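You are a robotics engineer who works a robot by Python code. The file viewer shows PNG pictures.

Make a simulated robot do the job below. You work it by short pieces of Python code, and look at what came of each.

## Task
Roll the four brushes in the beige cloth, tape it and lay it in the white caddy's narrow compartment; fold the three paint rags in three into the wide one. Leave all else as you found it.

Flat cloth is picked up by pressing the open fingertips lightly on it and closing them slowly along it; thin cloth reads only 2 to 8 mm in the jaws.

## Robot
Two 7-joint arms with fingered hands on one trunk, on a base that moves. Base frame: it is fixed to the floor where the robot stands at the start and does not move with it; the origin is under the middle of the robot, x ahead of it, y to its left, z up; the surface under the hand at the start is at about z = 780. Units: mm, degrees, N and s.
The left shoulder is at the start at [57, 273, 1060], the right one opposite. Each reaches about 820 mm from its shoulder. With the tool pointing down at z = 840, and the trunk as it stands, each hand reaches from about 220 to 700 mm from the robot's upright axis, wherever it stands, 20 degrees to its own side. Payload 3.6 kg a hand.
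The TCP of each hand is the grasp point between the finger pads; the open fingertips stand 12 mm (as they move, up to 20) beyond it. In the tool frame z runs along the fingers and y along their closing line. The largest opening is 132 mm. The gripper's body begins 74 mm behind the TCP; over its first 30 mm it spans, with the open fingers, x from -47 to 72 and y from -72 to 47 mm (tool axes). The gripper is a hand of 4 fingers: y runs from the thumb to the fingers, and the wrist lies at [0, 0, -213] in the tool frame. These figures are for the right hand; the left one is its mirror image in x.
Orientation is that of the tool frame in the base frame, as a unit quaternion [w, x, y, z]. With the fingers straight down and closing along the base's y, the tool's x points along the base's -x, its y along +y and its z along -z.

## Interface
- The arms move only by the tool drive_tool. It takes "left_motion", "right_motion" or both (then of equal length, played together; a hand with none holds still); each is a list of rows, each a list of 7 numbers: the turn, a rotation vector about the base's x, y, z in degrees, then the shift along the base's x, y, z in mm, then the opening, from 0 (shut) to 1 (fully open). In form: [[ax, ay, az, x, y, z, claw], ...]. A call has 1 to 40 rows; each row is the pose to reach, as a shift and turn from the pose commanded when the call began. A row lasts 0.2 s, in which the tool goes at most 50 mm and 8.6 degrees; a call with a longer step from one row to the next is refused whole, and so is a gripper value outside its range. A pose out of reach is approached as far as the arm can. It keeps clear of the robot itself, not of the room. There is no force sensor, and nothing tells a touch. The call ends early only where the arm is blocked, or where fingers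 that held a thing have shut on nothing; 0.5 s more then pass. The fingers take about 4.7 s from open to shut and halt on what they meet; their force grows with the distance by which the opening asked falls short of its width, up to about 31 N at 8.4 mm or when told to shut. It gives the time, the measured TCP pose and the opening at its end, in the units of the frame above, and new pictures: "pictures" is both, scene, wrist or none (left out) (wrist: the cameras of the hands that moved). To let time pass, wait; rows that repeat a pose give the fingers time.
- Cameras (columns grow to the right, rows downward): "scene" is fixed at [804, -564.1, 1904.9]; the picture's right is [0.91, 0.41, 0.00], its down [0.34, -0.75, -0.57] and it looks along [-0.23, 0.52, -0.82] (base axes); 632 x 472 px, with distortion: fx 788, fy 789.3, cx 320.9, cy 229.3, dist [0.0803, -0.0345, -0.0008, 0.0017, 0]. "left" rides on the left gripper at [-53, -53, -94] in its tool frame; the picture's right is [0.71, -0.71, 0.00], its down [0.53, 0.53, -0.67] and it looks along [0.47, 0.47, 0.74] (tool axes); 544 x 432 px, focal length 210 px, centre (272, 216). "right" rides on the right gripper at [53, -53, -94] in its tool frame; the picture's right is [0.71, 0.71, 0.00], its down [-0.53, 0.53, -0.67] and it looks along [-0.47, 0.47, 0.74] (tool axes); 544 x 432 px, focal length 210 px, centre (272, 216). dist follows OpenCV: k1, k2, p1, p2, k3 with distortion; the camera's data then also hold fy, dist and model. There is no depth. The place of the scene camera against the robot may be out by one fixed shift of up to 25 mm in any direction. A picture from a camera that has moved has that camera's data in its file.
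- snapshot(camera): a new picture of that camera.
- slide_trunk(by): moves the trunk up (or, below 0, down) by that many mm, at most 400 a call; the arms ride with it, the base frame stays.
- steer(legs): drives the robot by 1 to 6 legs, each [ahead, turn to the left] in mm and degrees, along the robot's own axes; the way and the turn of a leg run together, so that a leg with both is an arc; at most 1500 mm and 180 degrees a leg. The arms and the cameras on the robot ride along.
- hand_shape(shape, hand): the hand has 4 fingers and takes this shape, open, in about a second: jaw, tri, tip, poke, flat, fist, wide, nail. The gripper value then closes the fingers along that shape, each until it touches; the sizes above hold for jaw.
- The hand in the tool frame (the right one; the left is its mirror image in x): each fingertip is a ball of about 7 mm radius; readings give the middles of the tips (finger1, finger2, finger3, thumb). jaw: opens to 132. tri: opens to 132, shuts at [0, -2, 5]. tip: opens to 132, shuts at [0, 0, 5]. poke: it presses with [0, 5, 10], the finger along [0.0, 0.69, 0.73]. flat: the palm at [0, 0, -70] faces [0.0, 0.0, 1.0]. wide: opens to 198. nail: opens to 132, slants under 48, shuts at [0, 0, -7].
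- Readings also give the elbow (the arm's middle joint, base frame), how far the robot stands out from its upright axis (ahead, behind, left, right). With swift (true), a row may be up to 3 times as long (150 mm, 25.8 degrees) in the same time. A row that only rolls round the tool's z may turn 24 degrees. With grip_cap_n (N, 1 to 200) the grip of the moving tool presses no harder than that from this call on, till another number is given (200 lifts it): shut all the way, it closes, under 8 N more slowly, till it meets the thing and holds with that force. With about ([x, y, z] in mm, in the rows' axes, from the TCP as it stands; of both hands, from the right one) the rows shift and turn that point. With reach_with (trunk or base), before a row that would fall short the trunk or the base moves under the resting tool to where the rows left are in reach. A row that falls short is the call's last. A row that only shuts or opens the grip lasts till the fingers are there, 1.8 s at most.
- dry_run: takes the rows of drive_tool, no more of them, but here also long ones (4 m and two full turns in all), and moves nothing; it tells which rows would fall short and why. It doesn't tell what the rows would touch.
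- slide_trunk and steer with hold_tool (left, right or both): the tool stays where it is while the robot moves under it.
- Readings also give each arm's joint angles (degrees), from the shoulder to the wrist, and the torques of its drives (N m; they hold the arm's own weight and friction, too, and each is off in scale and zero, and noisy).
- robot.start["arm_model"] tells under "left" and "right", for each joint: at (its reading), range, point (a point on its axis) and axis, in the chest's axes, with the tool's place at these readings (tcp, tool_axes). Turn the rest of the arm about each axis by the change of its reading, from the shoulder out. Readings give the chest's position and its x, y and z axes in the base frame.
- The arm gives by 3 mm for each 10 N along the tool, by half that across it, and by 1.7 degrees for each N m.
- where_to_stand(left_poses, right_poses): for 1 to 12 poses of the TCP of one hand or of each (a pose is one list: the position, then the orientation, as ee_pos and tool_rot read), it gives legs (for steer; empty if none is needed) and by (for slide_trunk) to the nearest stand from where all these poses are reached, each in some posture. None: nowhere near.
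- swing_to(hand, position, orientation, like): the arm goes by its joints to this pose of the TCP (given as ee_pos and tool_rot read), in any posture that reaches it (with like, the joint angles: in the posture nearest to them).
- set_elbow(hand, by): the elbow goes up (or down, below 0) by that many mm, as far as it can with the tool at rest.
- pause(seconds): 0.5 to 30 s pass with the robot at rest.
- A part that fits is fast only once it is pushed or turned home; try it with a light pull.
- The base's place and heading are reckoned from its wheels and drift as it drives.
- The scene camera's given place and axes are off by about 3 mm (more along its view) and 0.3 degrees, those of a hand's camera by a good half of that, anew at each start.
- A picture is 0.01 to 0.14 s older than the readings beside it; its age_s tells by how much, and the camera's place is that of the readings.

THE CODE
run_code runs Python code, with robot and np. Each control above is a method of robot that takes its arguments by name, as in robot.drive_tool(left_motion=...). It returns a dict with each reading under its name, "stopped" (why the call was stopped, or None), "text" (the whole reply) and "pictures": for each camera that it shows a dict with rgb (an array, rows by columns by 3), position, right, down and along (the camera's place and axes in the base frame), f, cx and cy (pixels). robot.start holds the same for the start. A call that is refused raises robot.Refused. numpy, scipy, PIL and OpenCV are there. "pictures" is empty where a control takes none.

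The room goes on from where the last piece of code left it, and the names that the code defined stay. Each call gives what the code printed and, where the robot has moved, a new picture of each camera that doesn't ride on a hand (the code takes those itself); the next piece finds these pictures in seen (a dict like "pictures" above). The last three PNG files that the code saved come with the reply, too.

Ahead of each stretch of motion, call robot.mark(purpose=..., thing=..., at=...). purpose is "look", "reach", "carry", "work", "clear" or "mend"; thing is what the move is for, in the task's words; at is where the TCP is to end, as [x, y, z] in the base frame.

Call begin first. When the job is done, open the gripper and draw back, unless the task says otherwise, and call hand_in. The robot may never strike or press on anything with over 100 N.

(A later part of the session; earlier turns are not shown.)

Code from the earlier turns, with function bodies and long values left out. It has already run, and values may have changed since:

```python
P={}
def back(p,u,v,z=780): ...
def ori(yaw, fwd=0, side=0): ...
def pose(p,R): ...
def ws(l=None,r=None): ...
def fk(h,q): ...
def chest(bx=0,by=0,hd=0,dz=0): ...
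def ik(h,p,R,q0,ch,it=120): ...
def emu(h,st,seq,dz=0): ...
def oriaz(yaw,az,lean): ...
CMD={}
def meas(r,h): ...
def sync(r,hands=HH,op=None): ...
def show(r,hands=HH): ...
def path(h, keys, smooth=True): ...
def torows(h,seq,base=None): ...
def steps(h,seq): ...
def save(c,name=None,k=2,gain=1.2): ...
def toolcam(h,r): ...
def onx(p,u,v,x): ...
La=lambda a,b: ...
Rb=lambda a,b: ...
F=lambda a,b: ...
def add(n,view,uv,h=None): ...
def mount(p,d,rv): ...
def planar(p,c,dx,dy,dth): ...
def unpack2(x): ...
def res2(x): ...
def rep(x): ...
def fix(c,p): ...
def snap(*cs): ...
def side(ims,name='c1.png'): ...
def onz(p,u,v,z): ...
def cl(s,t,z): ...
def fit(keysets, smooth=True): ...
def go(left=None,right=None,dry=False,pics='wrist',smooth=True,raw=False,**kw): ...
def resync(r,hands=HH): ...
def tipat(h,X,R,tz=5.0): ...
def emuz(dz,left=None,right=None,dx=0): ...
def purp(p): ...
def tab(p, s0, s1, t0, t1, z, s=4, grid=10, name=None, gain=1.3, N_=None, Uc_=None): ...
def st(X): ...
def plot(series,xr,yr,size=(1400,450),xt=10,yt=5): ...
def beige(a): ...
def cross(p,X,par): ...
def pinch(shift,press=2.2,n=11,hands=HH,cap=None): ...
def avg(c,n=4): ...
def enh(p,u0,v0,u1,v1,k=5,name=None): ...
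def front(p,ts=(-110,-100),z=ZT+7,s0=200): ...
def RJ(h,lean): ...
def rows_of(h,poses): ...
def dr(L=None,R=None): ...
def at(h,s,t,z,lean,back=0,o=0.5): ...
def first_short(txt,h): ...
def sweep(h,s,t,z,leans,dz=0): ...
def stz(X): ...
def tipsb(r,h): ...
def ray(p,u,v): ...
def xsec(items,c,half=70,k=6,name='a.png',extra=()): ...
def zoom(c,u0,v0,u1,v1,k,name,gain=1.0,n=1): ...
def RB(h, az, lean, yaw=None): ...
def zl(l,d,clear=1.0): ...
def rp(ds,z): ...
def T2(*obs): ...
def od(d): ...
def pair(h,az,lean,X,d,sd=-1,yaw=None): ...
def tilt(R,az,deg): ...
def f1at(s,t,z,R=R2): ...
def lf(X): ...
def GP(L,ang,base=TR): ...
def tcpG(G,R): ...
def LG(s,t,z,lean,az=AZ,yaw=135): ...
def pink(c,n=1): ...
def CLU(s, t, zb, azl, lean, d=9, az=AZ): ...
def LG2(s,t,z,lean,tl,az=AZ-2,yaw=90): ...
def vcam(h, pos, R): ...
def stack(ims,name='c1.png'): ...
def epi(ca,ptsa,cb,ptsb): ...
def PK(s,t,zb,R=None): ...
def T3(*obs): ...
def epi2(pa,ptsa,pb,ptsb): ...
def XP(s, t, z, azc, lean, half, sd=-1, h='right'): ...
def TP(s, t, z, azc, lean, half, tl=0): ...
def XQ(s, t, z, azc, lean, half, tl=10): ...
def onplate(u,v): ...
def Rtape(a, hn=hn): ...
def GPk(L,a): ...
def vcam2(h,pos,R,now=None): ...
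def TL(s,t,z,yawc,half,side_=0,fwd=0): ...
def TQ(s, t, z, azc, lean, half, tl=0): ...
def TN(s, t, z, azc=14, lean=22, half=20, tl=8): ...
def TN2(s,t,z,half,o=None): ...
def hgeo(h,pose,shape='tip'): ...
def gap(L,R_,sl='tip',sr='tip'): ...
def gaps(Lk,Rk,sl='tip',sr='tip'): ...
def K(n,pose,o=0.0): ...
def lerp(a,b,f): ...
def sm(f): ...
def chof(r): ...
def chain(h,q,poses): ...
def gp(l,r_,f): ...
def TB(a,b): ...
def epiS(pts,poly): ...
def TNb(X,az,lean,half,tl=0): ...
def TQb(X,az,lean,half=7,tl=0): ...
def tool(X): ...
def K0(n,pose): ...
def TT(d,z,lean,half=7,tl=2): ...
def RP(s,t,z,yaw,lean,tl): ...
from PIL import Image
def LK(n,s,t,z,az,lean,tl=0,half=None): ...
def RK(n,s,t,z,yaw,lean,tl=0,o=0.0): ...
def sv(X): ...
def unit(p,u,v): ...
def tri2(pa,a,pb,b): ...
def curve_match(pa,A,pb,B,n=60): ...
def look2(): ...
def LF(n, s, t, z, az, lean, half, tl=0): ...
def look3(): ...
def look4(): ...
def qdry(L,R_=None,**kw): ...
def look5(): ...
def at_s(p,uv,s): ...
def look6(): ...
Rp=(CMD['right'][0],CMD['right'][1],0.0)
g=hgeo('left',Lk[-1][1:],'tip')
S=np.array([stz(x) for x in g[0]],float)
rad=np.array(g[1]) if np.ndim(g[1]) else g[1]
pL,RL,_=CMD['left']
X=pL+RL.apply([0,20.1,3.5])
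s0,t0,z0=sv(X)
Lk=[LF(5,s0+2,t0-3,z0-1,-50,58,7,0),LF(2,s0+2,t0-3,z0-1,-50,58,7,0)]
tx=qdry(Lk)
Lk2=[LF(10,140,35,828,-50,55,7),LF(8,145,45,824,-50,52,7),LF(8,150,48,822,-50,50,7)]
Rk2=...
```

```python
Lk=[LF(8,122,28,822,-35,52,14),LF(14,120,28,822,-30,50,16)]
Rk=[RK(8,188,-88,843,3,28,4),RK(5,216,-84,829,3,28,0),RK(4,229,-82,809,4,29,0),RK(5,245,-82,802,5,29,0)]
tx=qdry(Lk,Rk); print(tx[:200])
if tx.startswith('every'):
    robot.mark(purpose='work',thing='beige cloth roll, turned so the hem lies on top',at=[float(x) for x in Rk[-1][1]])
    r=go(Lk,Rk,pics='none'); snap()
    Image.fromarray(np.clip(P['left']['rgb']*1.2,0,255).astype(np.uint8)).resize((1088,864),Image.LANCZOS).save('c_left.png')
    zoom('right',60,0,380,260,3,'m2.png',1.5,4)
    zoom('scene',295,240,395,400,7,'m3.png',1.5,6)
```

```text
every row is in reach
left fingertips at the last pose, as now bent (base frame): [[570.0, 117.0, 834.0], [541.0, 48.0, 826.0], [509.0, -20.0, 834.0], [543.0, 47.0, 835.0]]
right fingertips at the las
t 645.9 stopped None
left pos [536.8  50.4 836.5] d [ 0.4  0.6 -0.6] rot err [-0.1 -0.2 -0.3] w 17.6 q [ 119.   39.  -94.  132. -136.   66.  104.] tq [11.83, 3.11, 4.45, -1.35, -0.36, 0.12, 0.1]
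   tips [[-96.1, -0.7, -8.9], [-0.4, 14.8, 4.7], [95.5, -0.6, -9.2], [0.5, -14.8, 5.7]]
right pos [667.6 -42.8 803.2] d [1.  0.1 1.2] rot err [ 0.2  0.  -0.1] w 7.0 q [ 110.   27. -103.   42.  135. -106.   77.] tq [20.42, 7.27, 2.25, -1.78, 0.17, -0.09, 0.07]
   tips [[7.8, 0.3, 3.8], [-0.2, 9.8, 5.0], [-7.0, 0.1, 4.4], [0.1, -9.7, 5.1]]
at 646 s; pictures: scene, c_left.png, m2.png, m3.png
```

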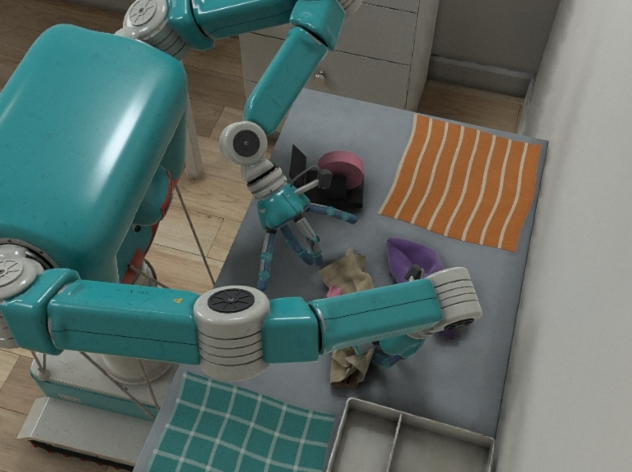

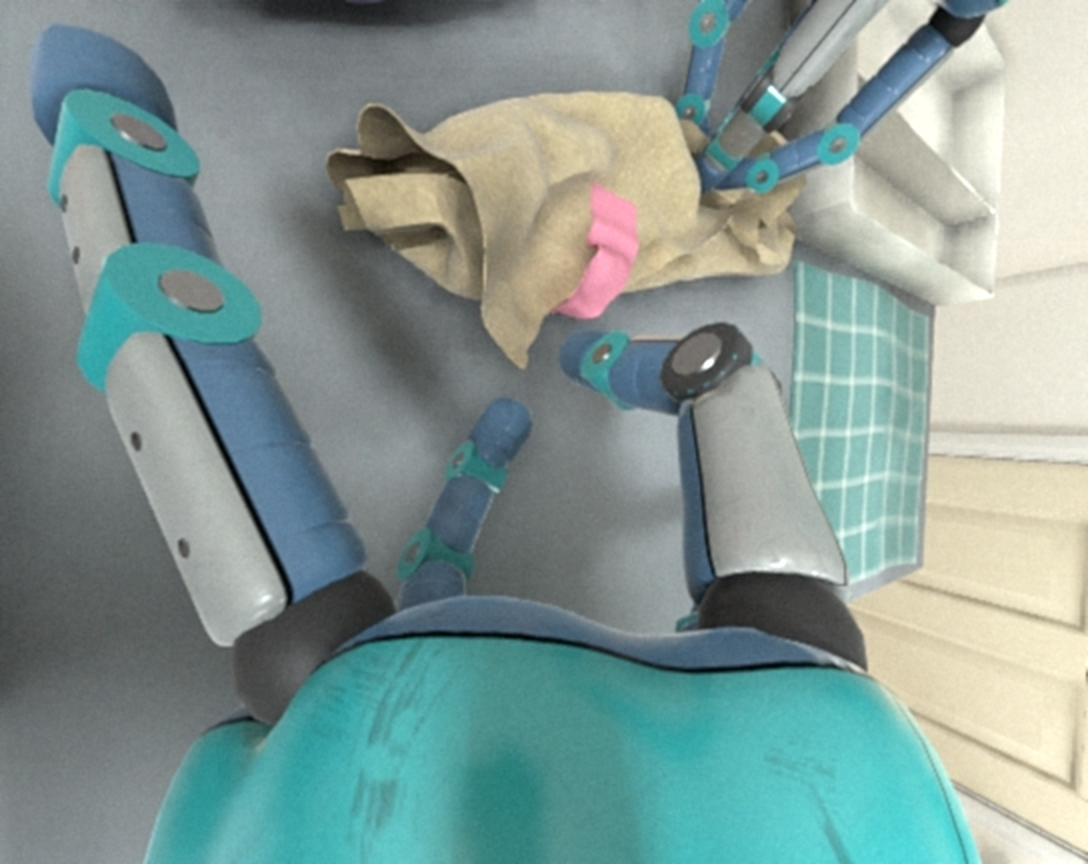

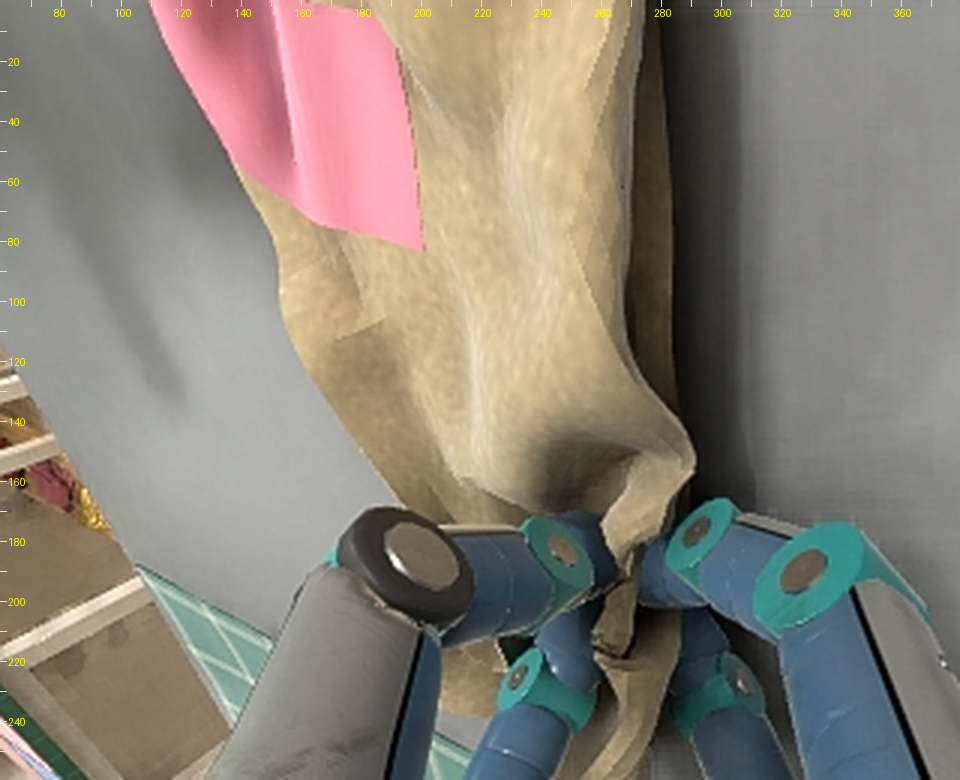

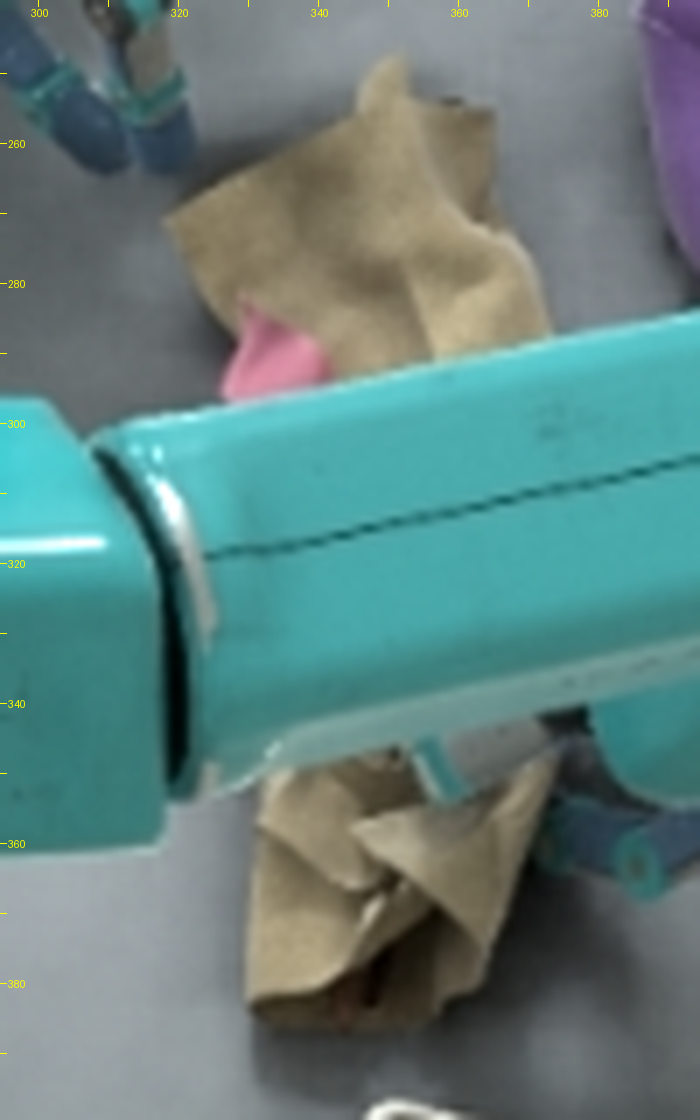

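```python
zoom('left',225,60,405,190,6.5,'m1.png',1.4,12) if False else zoom('left',225,60,405,190,6,'m1.png',1.4,12)
zoom('right',90,0,250,180,6,'m2.png',1.5,8)
zoom('left',150,35,290,190,7,'m3.png',1.6,12)
```

```text
at 646 s; pictures: m1.png, m2.png, m3.png
```

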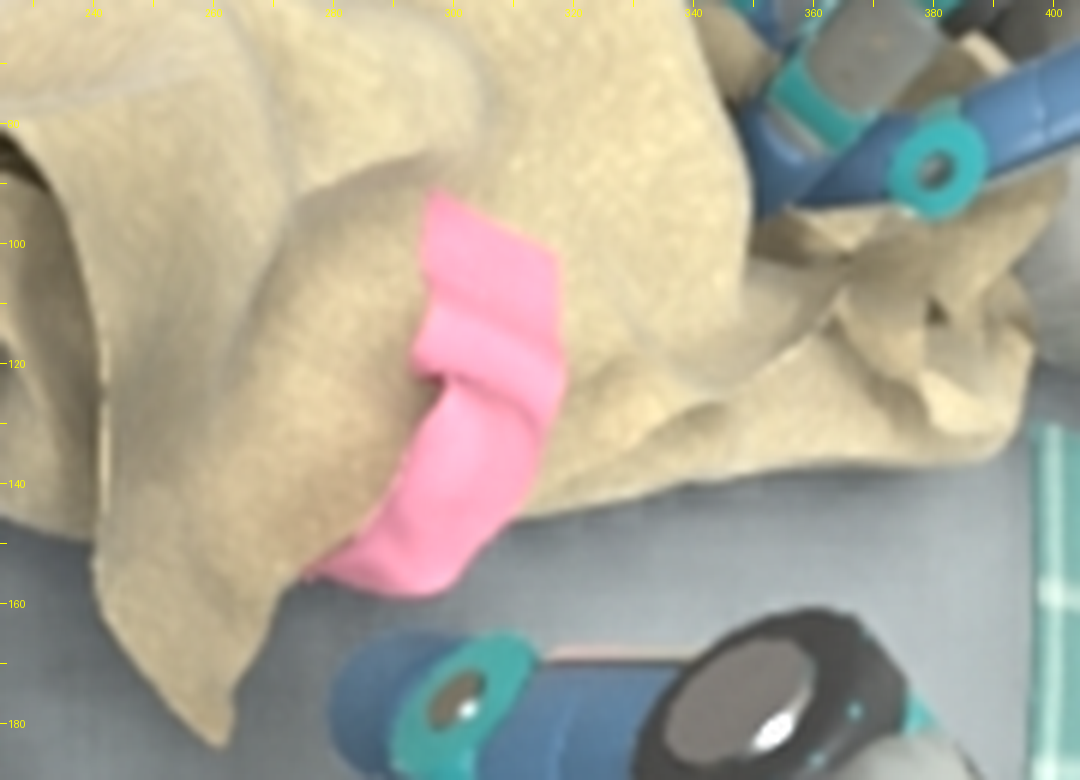

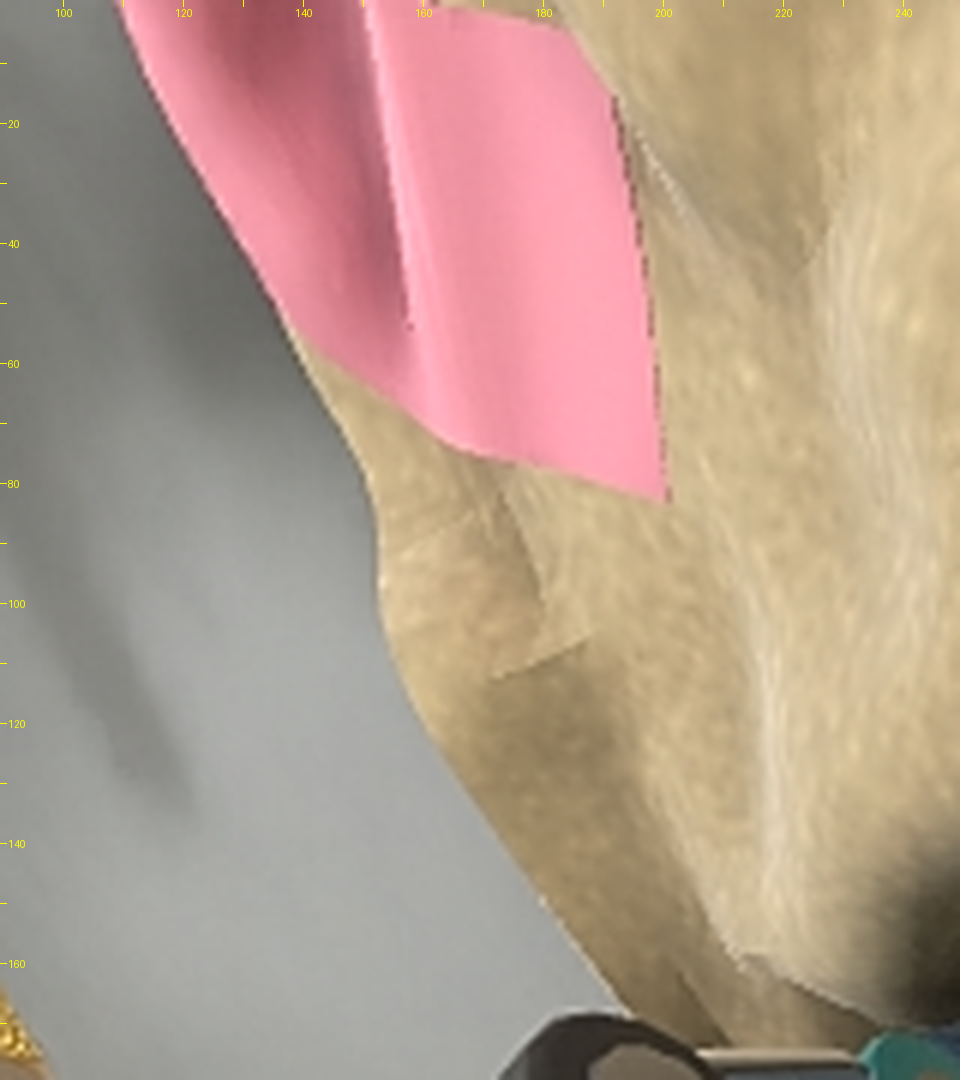

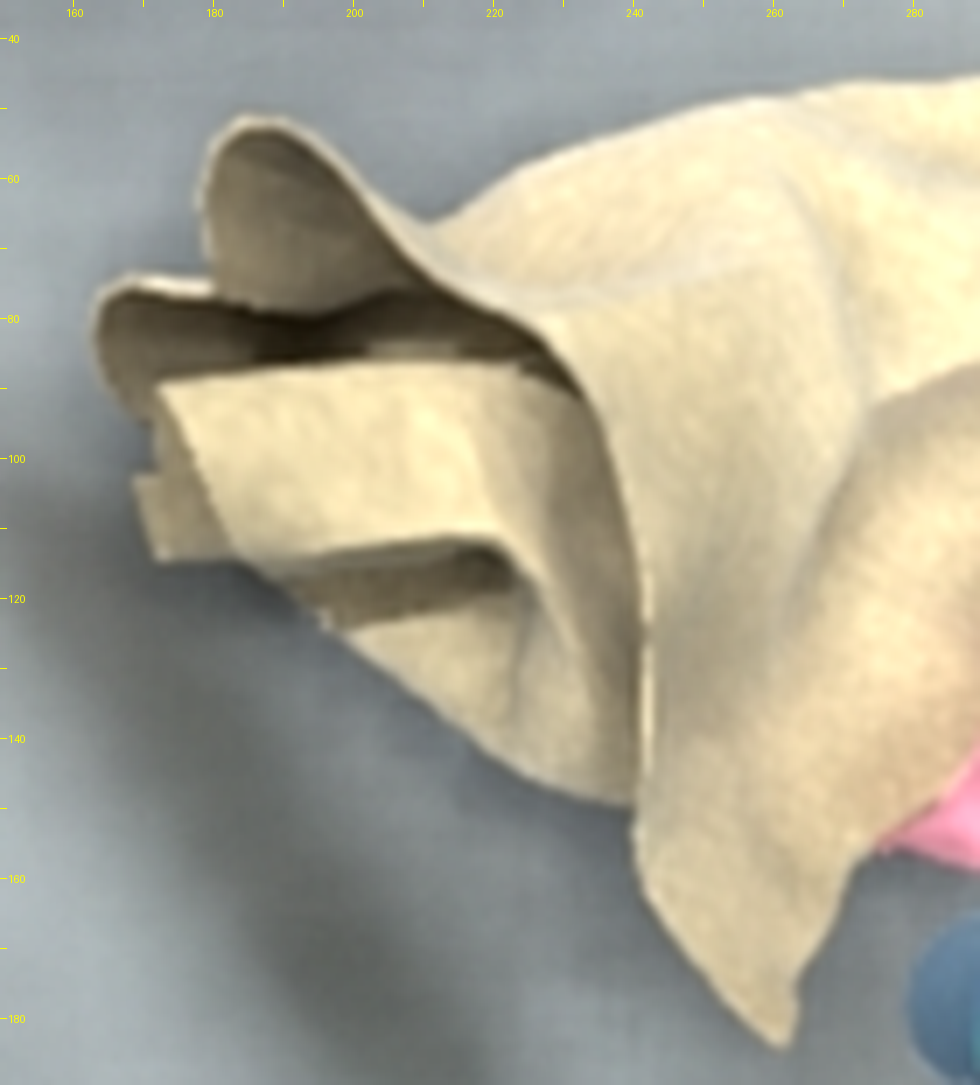

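```python
for nm,a,b in (('rootL',(297,91),(186,6)),('rootR',(317,102),(201,83)),('c1R',(318,124),(163,73)),('c2R',(313,141),(141,58)),('c3R',(301,155),(115,14))):
    X,e,k=tri2(P['left'],a,P['right'],b); print(nm,sv(X),round(e,1))
for nm,a,b in (('near',(296,158),(326.5,294)),('corner',(261,183),(318,271)),('tipL',(275,156),(329,282)),('lend',(186,52),(351,247))):
    X,e,k=tri2(P['left'],a,P['scene'],b); print(nm,sv(X),round(e,1))
print('hem'); curve_match(P['right'],[(145,66),(152,85),(155,110),(170,137),(192,166)],P['left'],[(314,143),(322,138),(330,134),(338,128),(346,126),(354,118),(362,111)])
print('flank')
for uv in ((312,145),(340,140),(365,136),(390,135),(240,149),(215,139)): print(uv,[sv(back(P['left'],*uv,z))[:2] for z in (786,795,805,815)])
for uv in ((331,360),(330,382),(356,385),(364,379),(374,346),(373,287)): print('sc',uv,[sv(back(P['scene'],*uv,z))[:2] for z in (786,795,805,815)])
```

```text
rootL (212.6, -7.4, 813.6) 1.0
rootR (212.4, -29.7, 811.6) 1.3
c1R (193.6, -29.0, 814.0) 1.7
c2R (179.8, -25.7, 812.5) 1.6
c3R (167.3, -13.6, 810.8) 4.3
near (164.2, -15.2, 806.7) 2.4
corner (139.6, 19.0, 812.1) 3.3
tipL (161.6, 6.2, 808.7) 2.1
lend (184.4, 69.7, 836.9) 13.6
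hem
(145, 66) (179.1, -28.7, 811.0) 1.1 [314. 143.]
(152, 85) (183.1, -34.8, 812.7) 0.0 [320. 139.]
(155, 110) (189.2, -42.8, 819.0) 0.1 [333. 132.]
(170, 137) (195.6, -53.5, 819.7) 0.2 [343. 127.]
(192, 166) (205.3, -66.7, 818.5) 0.1 [352. 120.]
flank
(312, 145) [(188.4, -50.7), (184.3, -42.3), (179.8, -32.9), (175.3, -23.6)]
(340, 140) [(202.1, -90.9), (197.2, -80.1), (191.8, -68.1), (186.3, -56.1)]
(365, 136) [(216.5, -134.9), (210.8, -121.5), (204.4, -106.5), (198.0, -91.6)]
(390, 135) [(230.5, -189.5), (223.9, -172.9), (216.6, -154.3), (209.3, -135.8)]
(240, 149) [(169.7, 24.2), (166.8, 28.2), (163.5, 32.6), (160.2, 37.0)]
(215, 139) [(173.1, 44.0), (169.9, 46.8), (166.4, 49.9), (162.9, 53.0)]
sc (331, 360) [(200.7, -114.4), (201.8, -118.5), (203.1, -123.1), (204.3, -127.6)]
sc (330, 382) [(209.7, -149.7), (210.8, -153.5), (212.0, -157.7), (213.1, -162.0)]
sc (356, 385) [(248.8, -142.6), (249.6, -146.4), (250.4, -150.7), (251.2, -155.0)]
sc (364, 379) [(257.9, -129.5), (258.5, -133.5), (259.3, -137.9), (260.0, -142.3)]
sc (374, 346) [(258.1, -71.5), (258.8, -75.9), (259.5, -80.9), (260.3, -85.8)]
sc (373, 287) [(228.9, 31.3), (229.8, 26.0), (230.8, 20.2), (231.8, 14.3)]
at 646 s; pictures: none, as the robot has not moved
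```

```python
Rk=[RK(3,245,-82,805,5,29,0,0.16),RK(4,258,-80,842,5,28,0,0.16),RK(7,206,-22,846,5,24,6,0.0)]
Lp=(CMD['left'][0],CMD['left'][1],CMD['left'][2])
print([round(gap(Lp,k[1:],'tip','jaw')[0],1) for k in Rk+[RK(3,202,-19,818,5,24,6)]])
for az in (-56,-40):
  for lean,tl in ((24,6),(24,15),(32,12)):
    Rp=RK(3,202,-19,816,5,lean,tl)
    print(az,lean,tl,[round(gap(LF(1,*a,az,58,h)[1:],Rp[1:],'tip','jaw')[0],1) for a in ((155,12,812),(168,-10,808)) for h in (12,20)], qdry(None,[(20,)+Rp[1:]])[:20])
tx=qdry(None,Rk); print(tx[:100])
if tx.startswith('every'):
    robot.mark(purpose='reach',thing='tape on the beige cloth roll',at=[float(x) for x in Rk[-1][1]])
    r=go(None,Rk,pics='none'); snap()
    zoom('left',225,60,405,190,6,'m1.png',1.4,8)
    zoom('right',90,30,330,260,5,'m2.png',1.5,6)
    zoom('scene',295,240,395,400,7,'m3.png',1.5,6)
```

```text
[99.7, 114.0, 47.5, 37.8]
-56 24 6 [13.2, 6.4, 3.1, 2.1] every row is in reac
-56 24 15 [14.8, 7.2, 1.4, 0.2] every row is in reac
-56 32 12 [16.8, 10.6, 4.6, 5.7] every row is in reac
-40 24 6 [11.6, 2.0, 0.6, 1.8] every row is in reac
-40 24 15 [13.3, 3.8, -0.6, -2.8] every row is in reac
-40 32 12 [15.2, 6.8, 1.8, 0.9] every row is in reac
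every row is in reach
right fingertips at the last pose, as now bent (base frame): [[624.0, 19.0, 84
t 649.3 stopped None
right pos [621.6  13.  845.9] d [ 0.4  0.6 -0.1] rot err [-0.   0.  -0.1] w 0.0 q [ 117.   32. -100.   60.  140.  -95.   88.] tq [19.75, 6.14, 2.73, -1.81, 0.17, -0.16, 0.01]
   tips [[8.1, -0.4, 6.5], [0.6, 7.5, 7.3], [-8.0, 0.0, 6.8], [0.6, -6.2, 7.0]]
at 649 s; pictures: scene, m1.png, m2.png, m3.png
```

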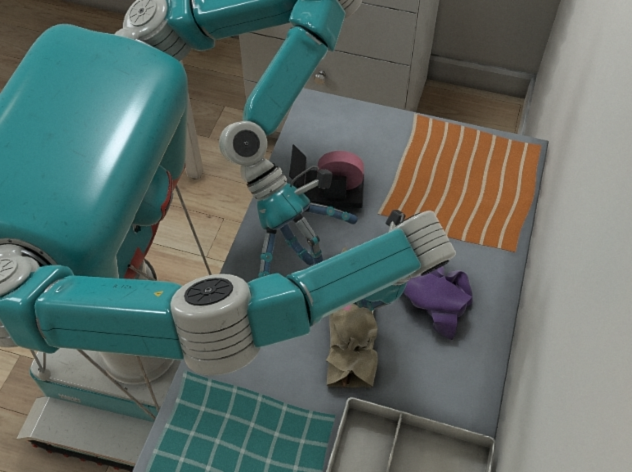

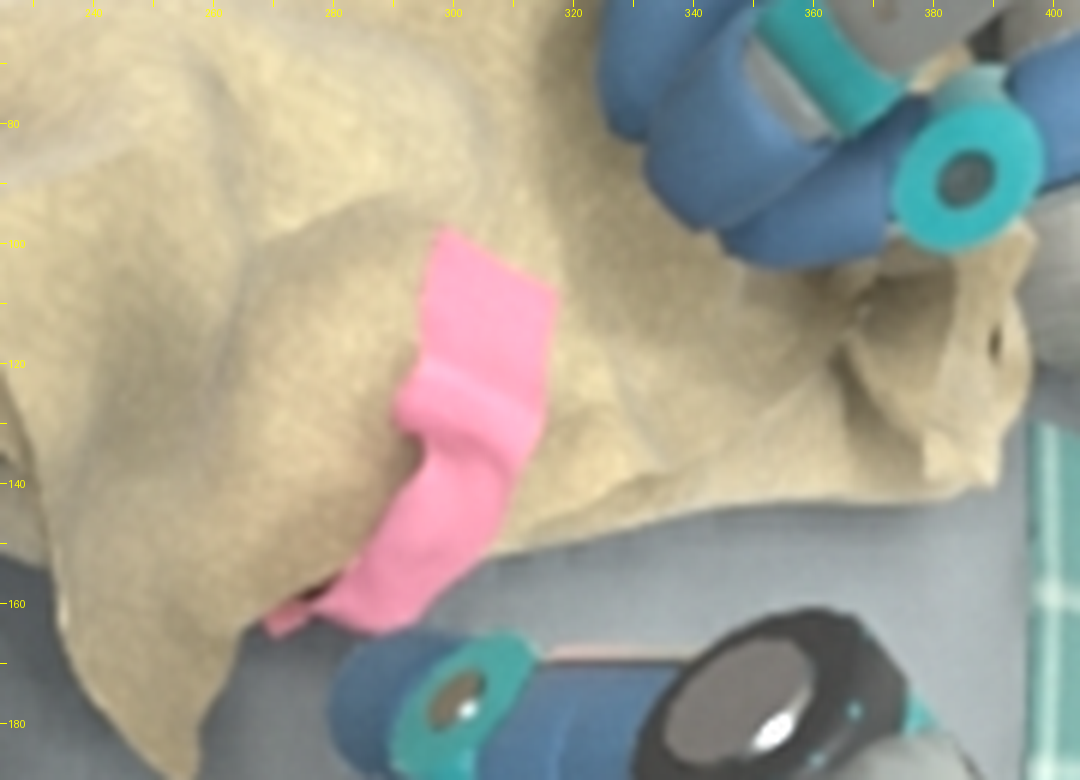

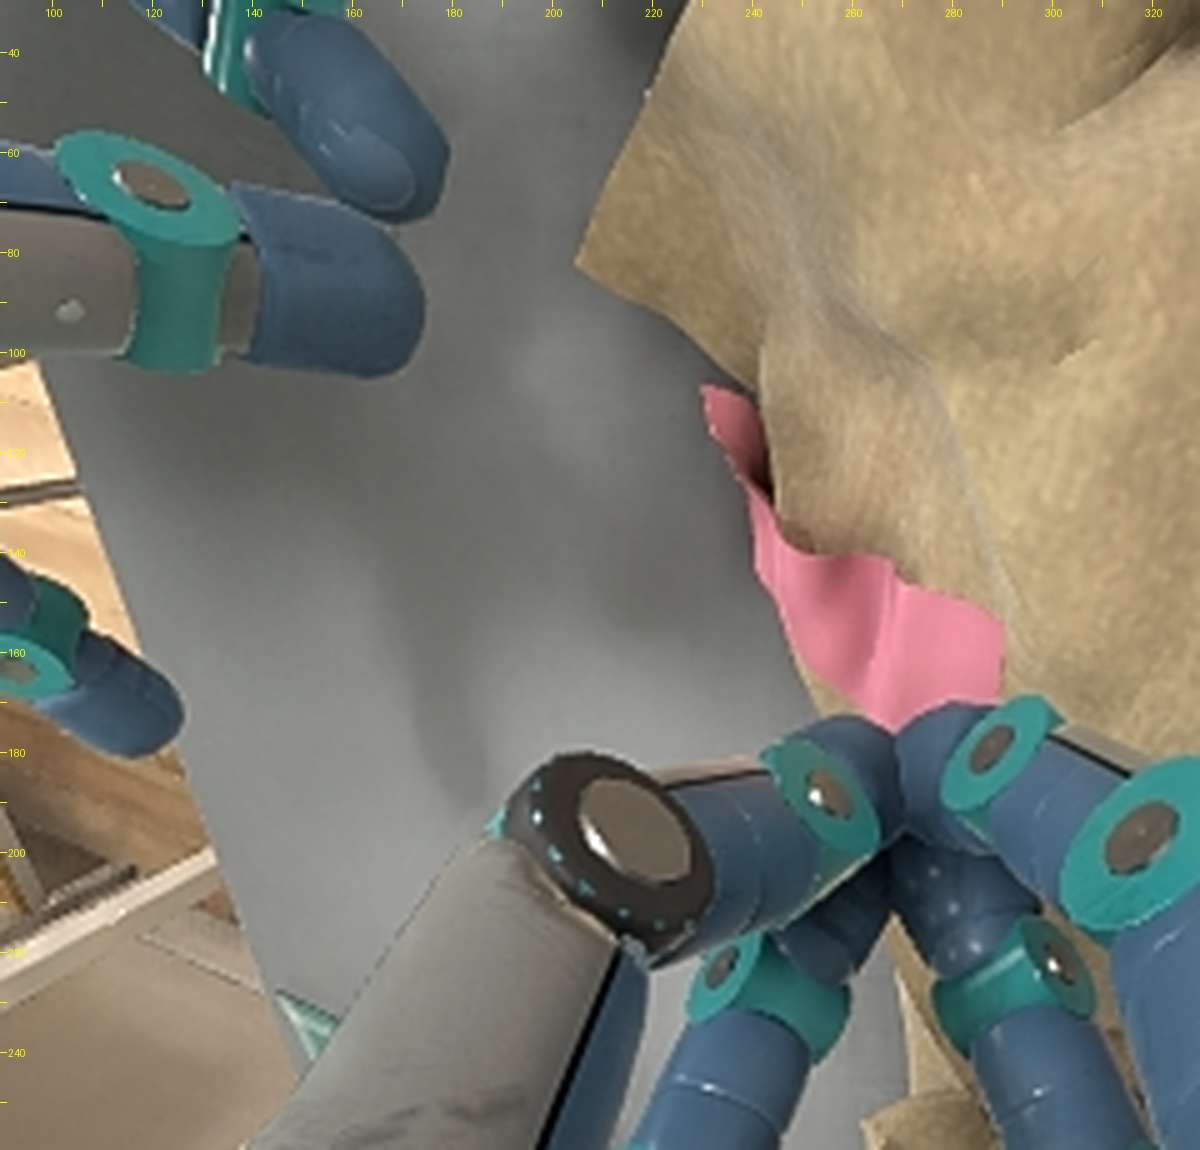

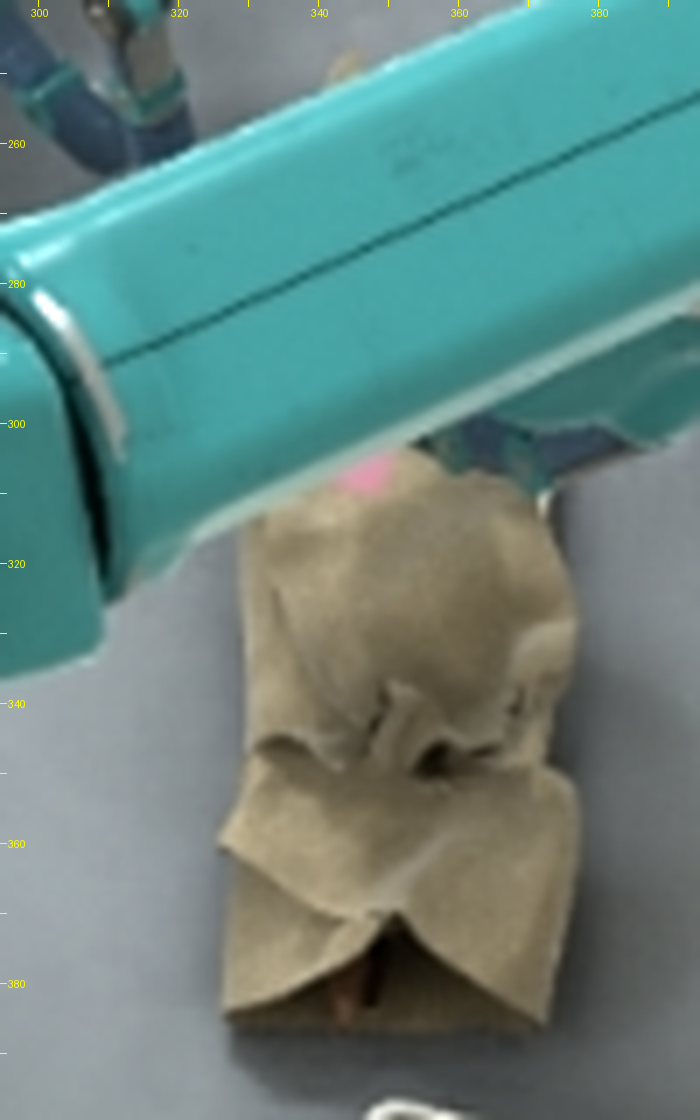

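```python
zoom('left',255,120,320,180,17,'m1.png',1.4,16)
zoom('right',200,75,295,180,11,'m2.png',1.7,12)
for nm,a,b in (('tip',(270.5,165.5),(230,106.5)),('e1',(277,161),(238,126)),('e2',(283,153),(244,136)),('e3',(295,136),(252,140)),('c1L',(290.5,128),(267,141)),('rootL',(298,97),(290,154)),('corner',(255,190),(204.5,82)),('hem1',(265,164),(240,107)),('outer',(287,165),(241,144)),('c2R',(307,150),(249,163))):
    X,e,k=tri2(P['left'],a,P['right'],b); print(nm,sv(X),round(e,1))
for uv in ((312,151),(340,145),(365,143),(232,154)): print(uv,[sv(back(P['left'],*uv,z))[:2] for z in (786,795,805)])
```

```text
tip (155.2, 10.7, 809.5) 1.4
e1 (160.2, 0.4, 805.5) 2.4
e2 (166.6, -4.1, 807.5) 3.4
e3 (177.1, -3.6, 818.2) 1.6
c1L (184.9, -4.0, 812.1) 1.6
rootL (204.4, -4.5, 819.8) 0.6
corner (136.5, 22.0, 809.4) 0.4
hem1 (157.9, 9.9, 801.0) 0.9
outer (160.2, -13.5, 800.4) 3.2
c2R (172.3, -23.0, 810.9) 0.2
(312, 151) [(182.9, -51.9), (179.1, -43.4), (175.0, -34.0)]
(340, 145) [(197.0, -92.2), (192.5, -81.3), (187.4, -69.3)]
(365, 143) [(208.6, -136.5), (203.4, -123.0), (197.5, -108.0)]
(232, 154) [(164.9, 30.0), (162.2, 33.6), (159.2, 37.6)]
at 649 s; pictures: m1.png, m2.png
```

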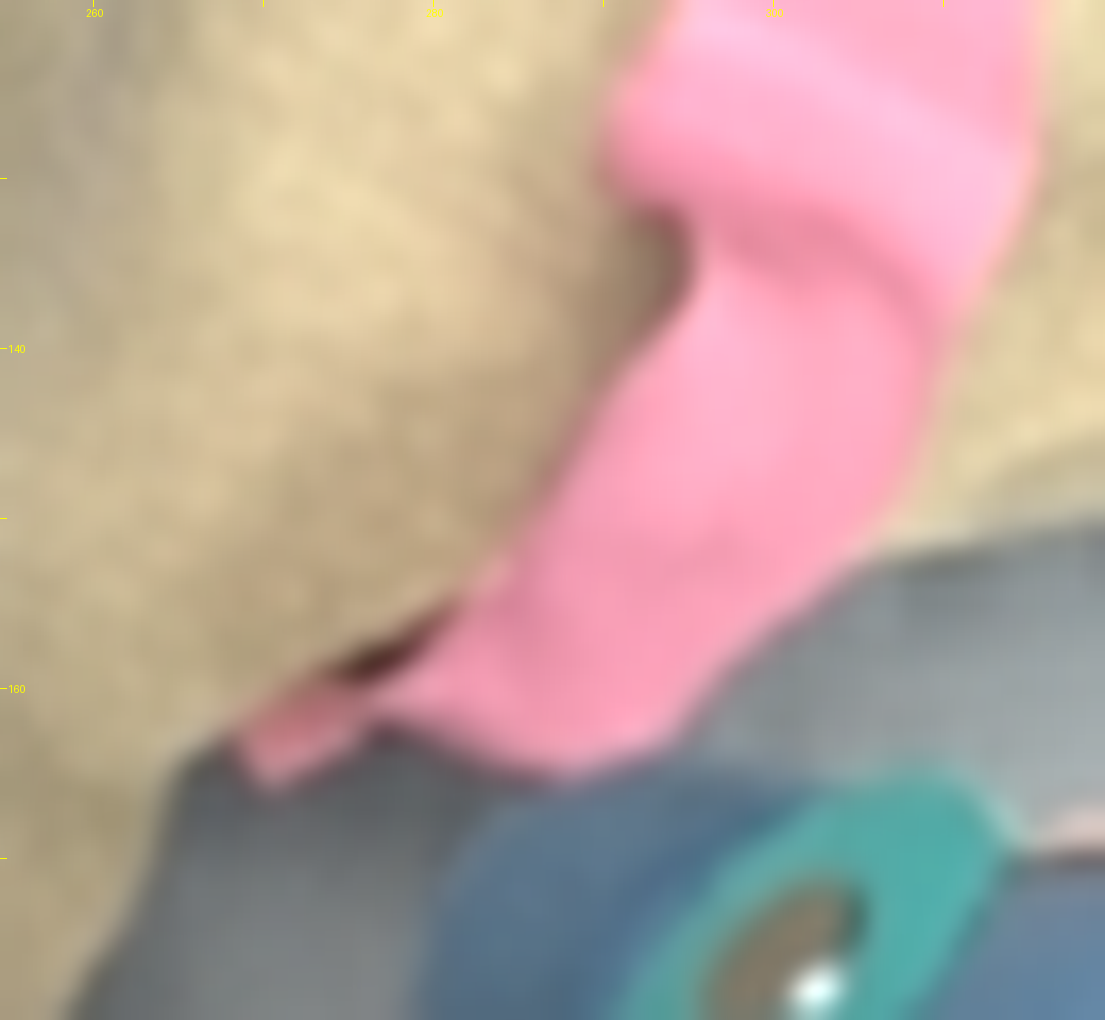

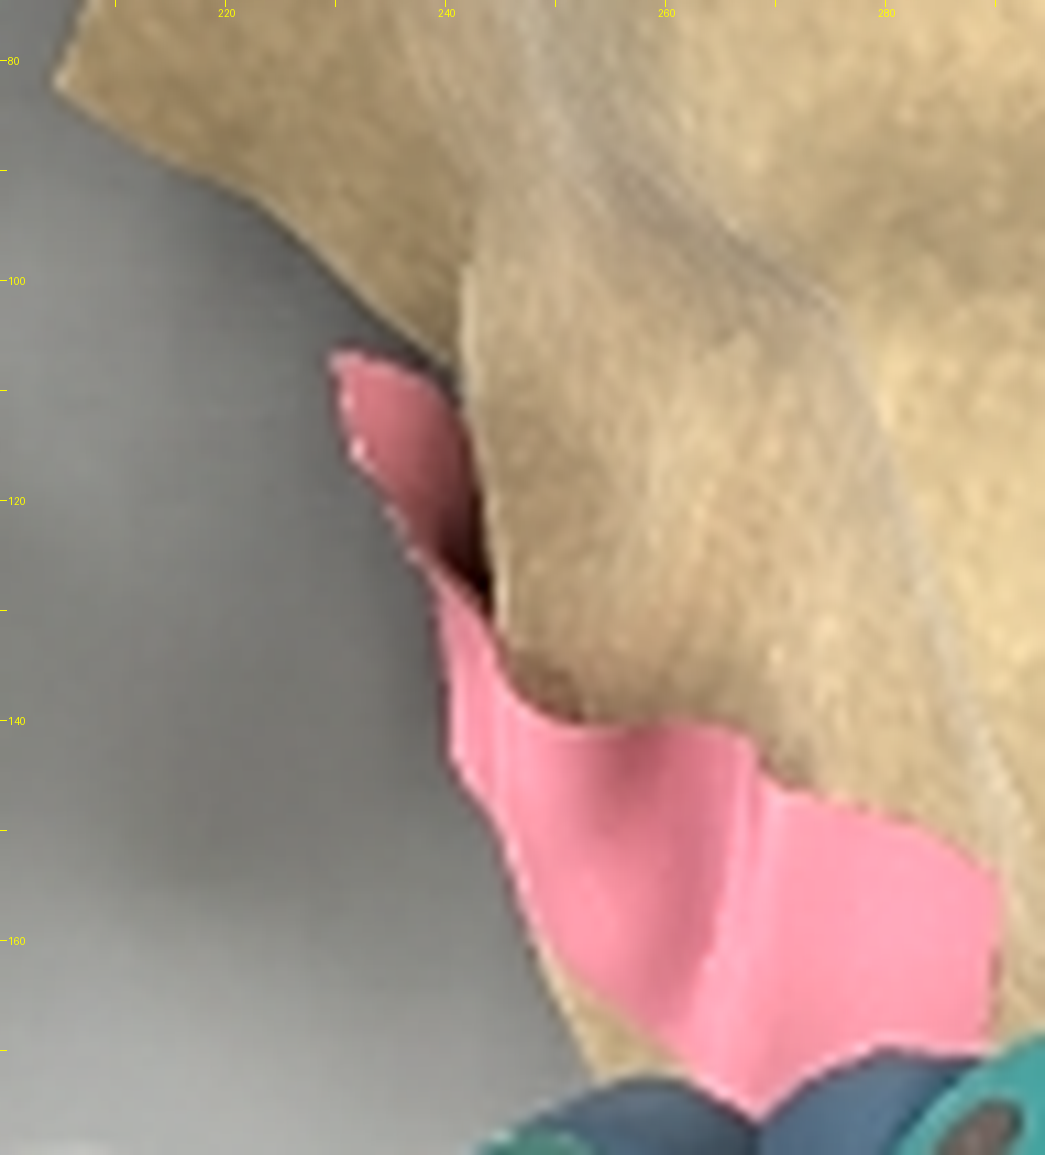

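```python
def LT(n,s,t,z,az,lean,half,tl=0):
    # thumb tip centre at (s,t,z)
    p,R,o=TQ(s,t,z,az,lean,max(half,7),tl)
    X=cl(s,t,z); X=np.array([X[0],X[1],z],float)
    return (n,X-R.apply([0,-half,4.5]),R,o if half>7 else 0.0)
Lk=[LT(8,159,5,834,0,42,13.5,0)]
Rp=(CMD['right'][0],CMD['right'][1],0.0)
print([round(gap(k[1:],Rp,'tip','jaw')[0],1) for k in Lk+[LT(8,163,5,810,0,42,13.5,0)]])
tx=qdry(Lk+[LT(5,163,5,810,0,42,13.5,0)]); print(tx[:100])
if tx.startswith('every'):
    robot.mark(purpose='mend',thing='tape hooked round the hem',at=[float(x) for x in Lk[-1][1]])
    r=go(Lk,None,pics='none'); snap()
    zoom('left',200,120,340,240,8,'m1.png',1.5,12)
    zoom('right',150,60,300,190,8,'m2.png',1.7,8)
```

```text
[22.0, 21.9]
every row is in reach
left fingertips at the last pose, as now bent (base frame): [[546.0, 128.0, 81
t 651.6 stopped None
left pos [558.9  32.3 828. ] d [ 0.4 -0.2 -0.3] rot err [ 0.1  0.1 -0. ] w 12.5 q [ 123.   23.  -91.  111. -112.   82.  116.] tq [11.2, 4.93, 4.43, -1.65, -0.38, 0.17, 0.16]
   tips [[-96.1, -0.7, -8.9], [-0.1, 14.4, 4.9], [95.2, 0.2, -8.3], [-0.5, -12.9, 5.6]]
at 652 s; pictures: scene, m1.png, m2.png
```

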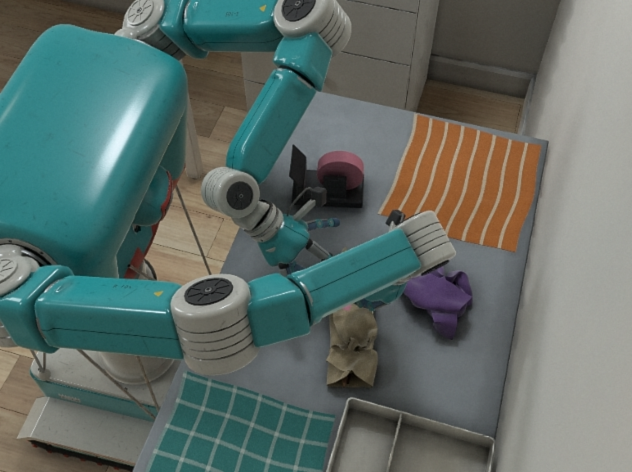

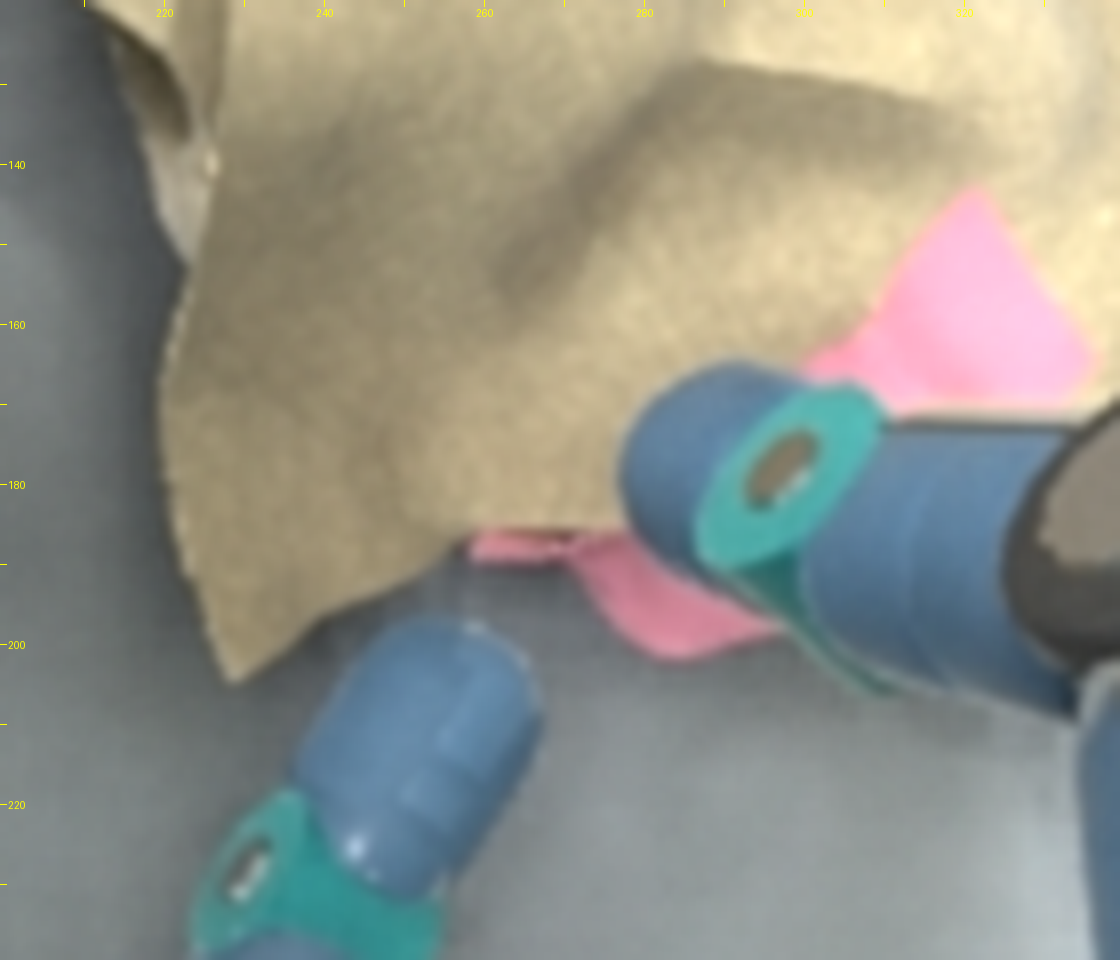

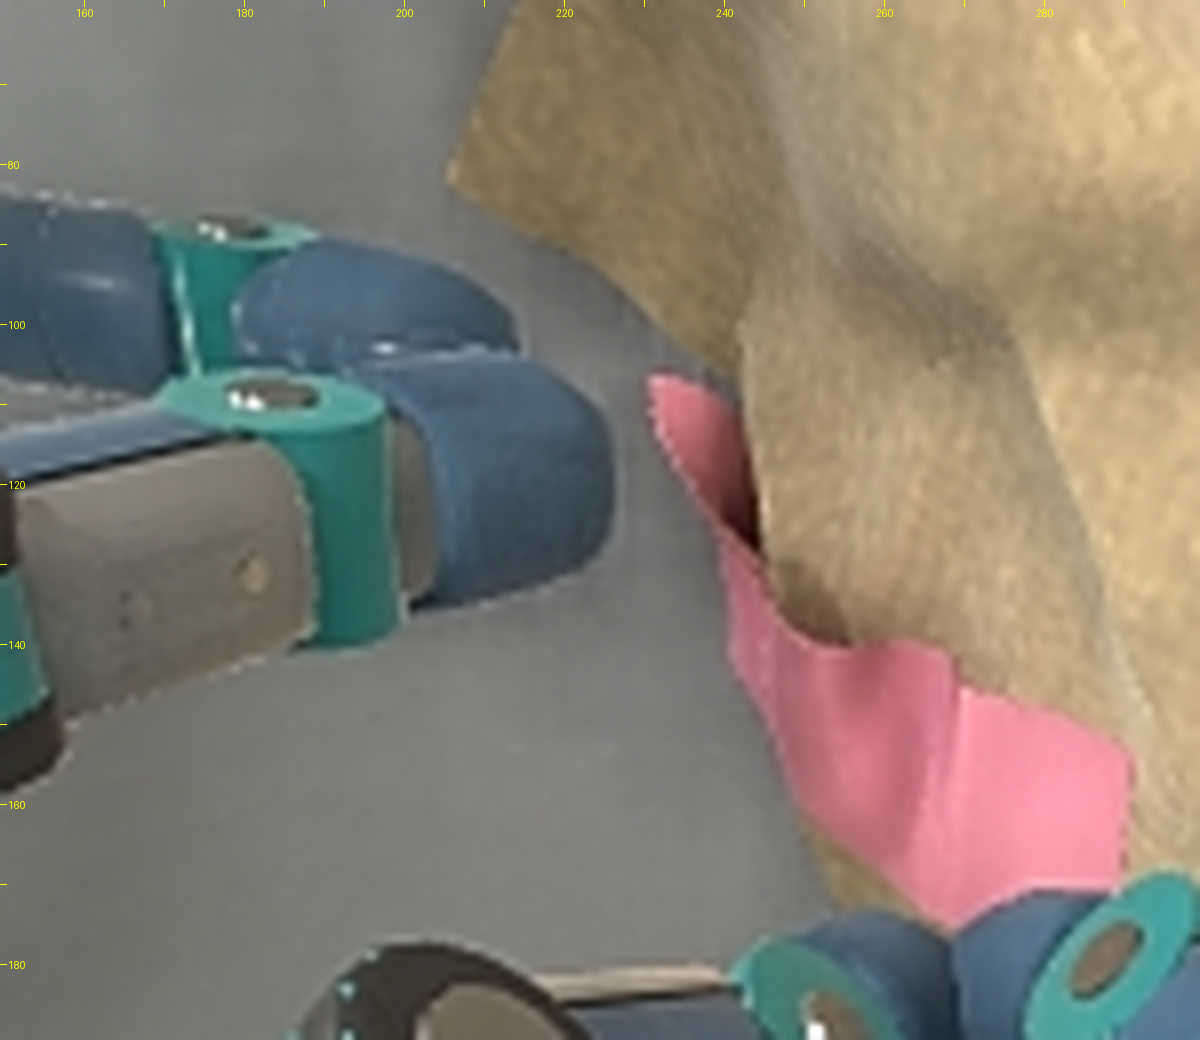

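```python
Rk=[RK(4,207,10,842,5,30,8),RK(5,205,11,815,5,30,8)]
Lp=(CMD['left'][0],CMD['left'][1],CMD['left'][2])
print([round(gap(Lp,k[1:],'tip','jaw')[0],1) for k in Rk],[round(gap(LT(1,s_,6,811,0,42,13.5)[1:],Rk[-1][1:],'tip','jaw')[0],1) for s_ in (155,166,170)])
tx=qdry(None,Rk); print(tx[:100])
def look7():
    snap()
    zoom('left',200,120,340,240,8,'m1.png',1.5,10)
    zoom('right',110,60,330,260,5,'m2.png',1.7,6)
if tx.startswith('every'):
    robot.mark(purpose='mend',thing='tail of the beige cloth, pinned beside the tape',at=[float(x) for x in Rk[-1][1]])
    r=go(None,Rk,pics='none'); look7()
```

```text
[25.3, 24.3] [27.1, 17.0, 13.2]
every row is in reach
right fingertips at the last pose, as now bent (base frame): [[616.0, 51.0, 80
t 653.9 stopped None
right pos [616.8  45.5 815.6] d [0.3 0.4 0.6] rot err [-0.2  0.1  0. ] w 0.0 q [ 112.   22. -100.   46.  143. -100.   84.] tq [19.1, 6.17, 2.36, -1.82, 0.18, -0.08, -0.05]
   tips [[5.6, 0.2, 5.8], [-0.3, 4.6, 4.7], [-6.3, 0.0, 5.5], [-0.4, -5.1, 3.9]]
at 654 s; pictures: scene, m1.png, m2.png
```

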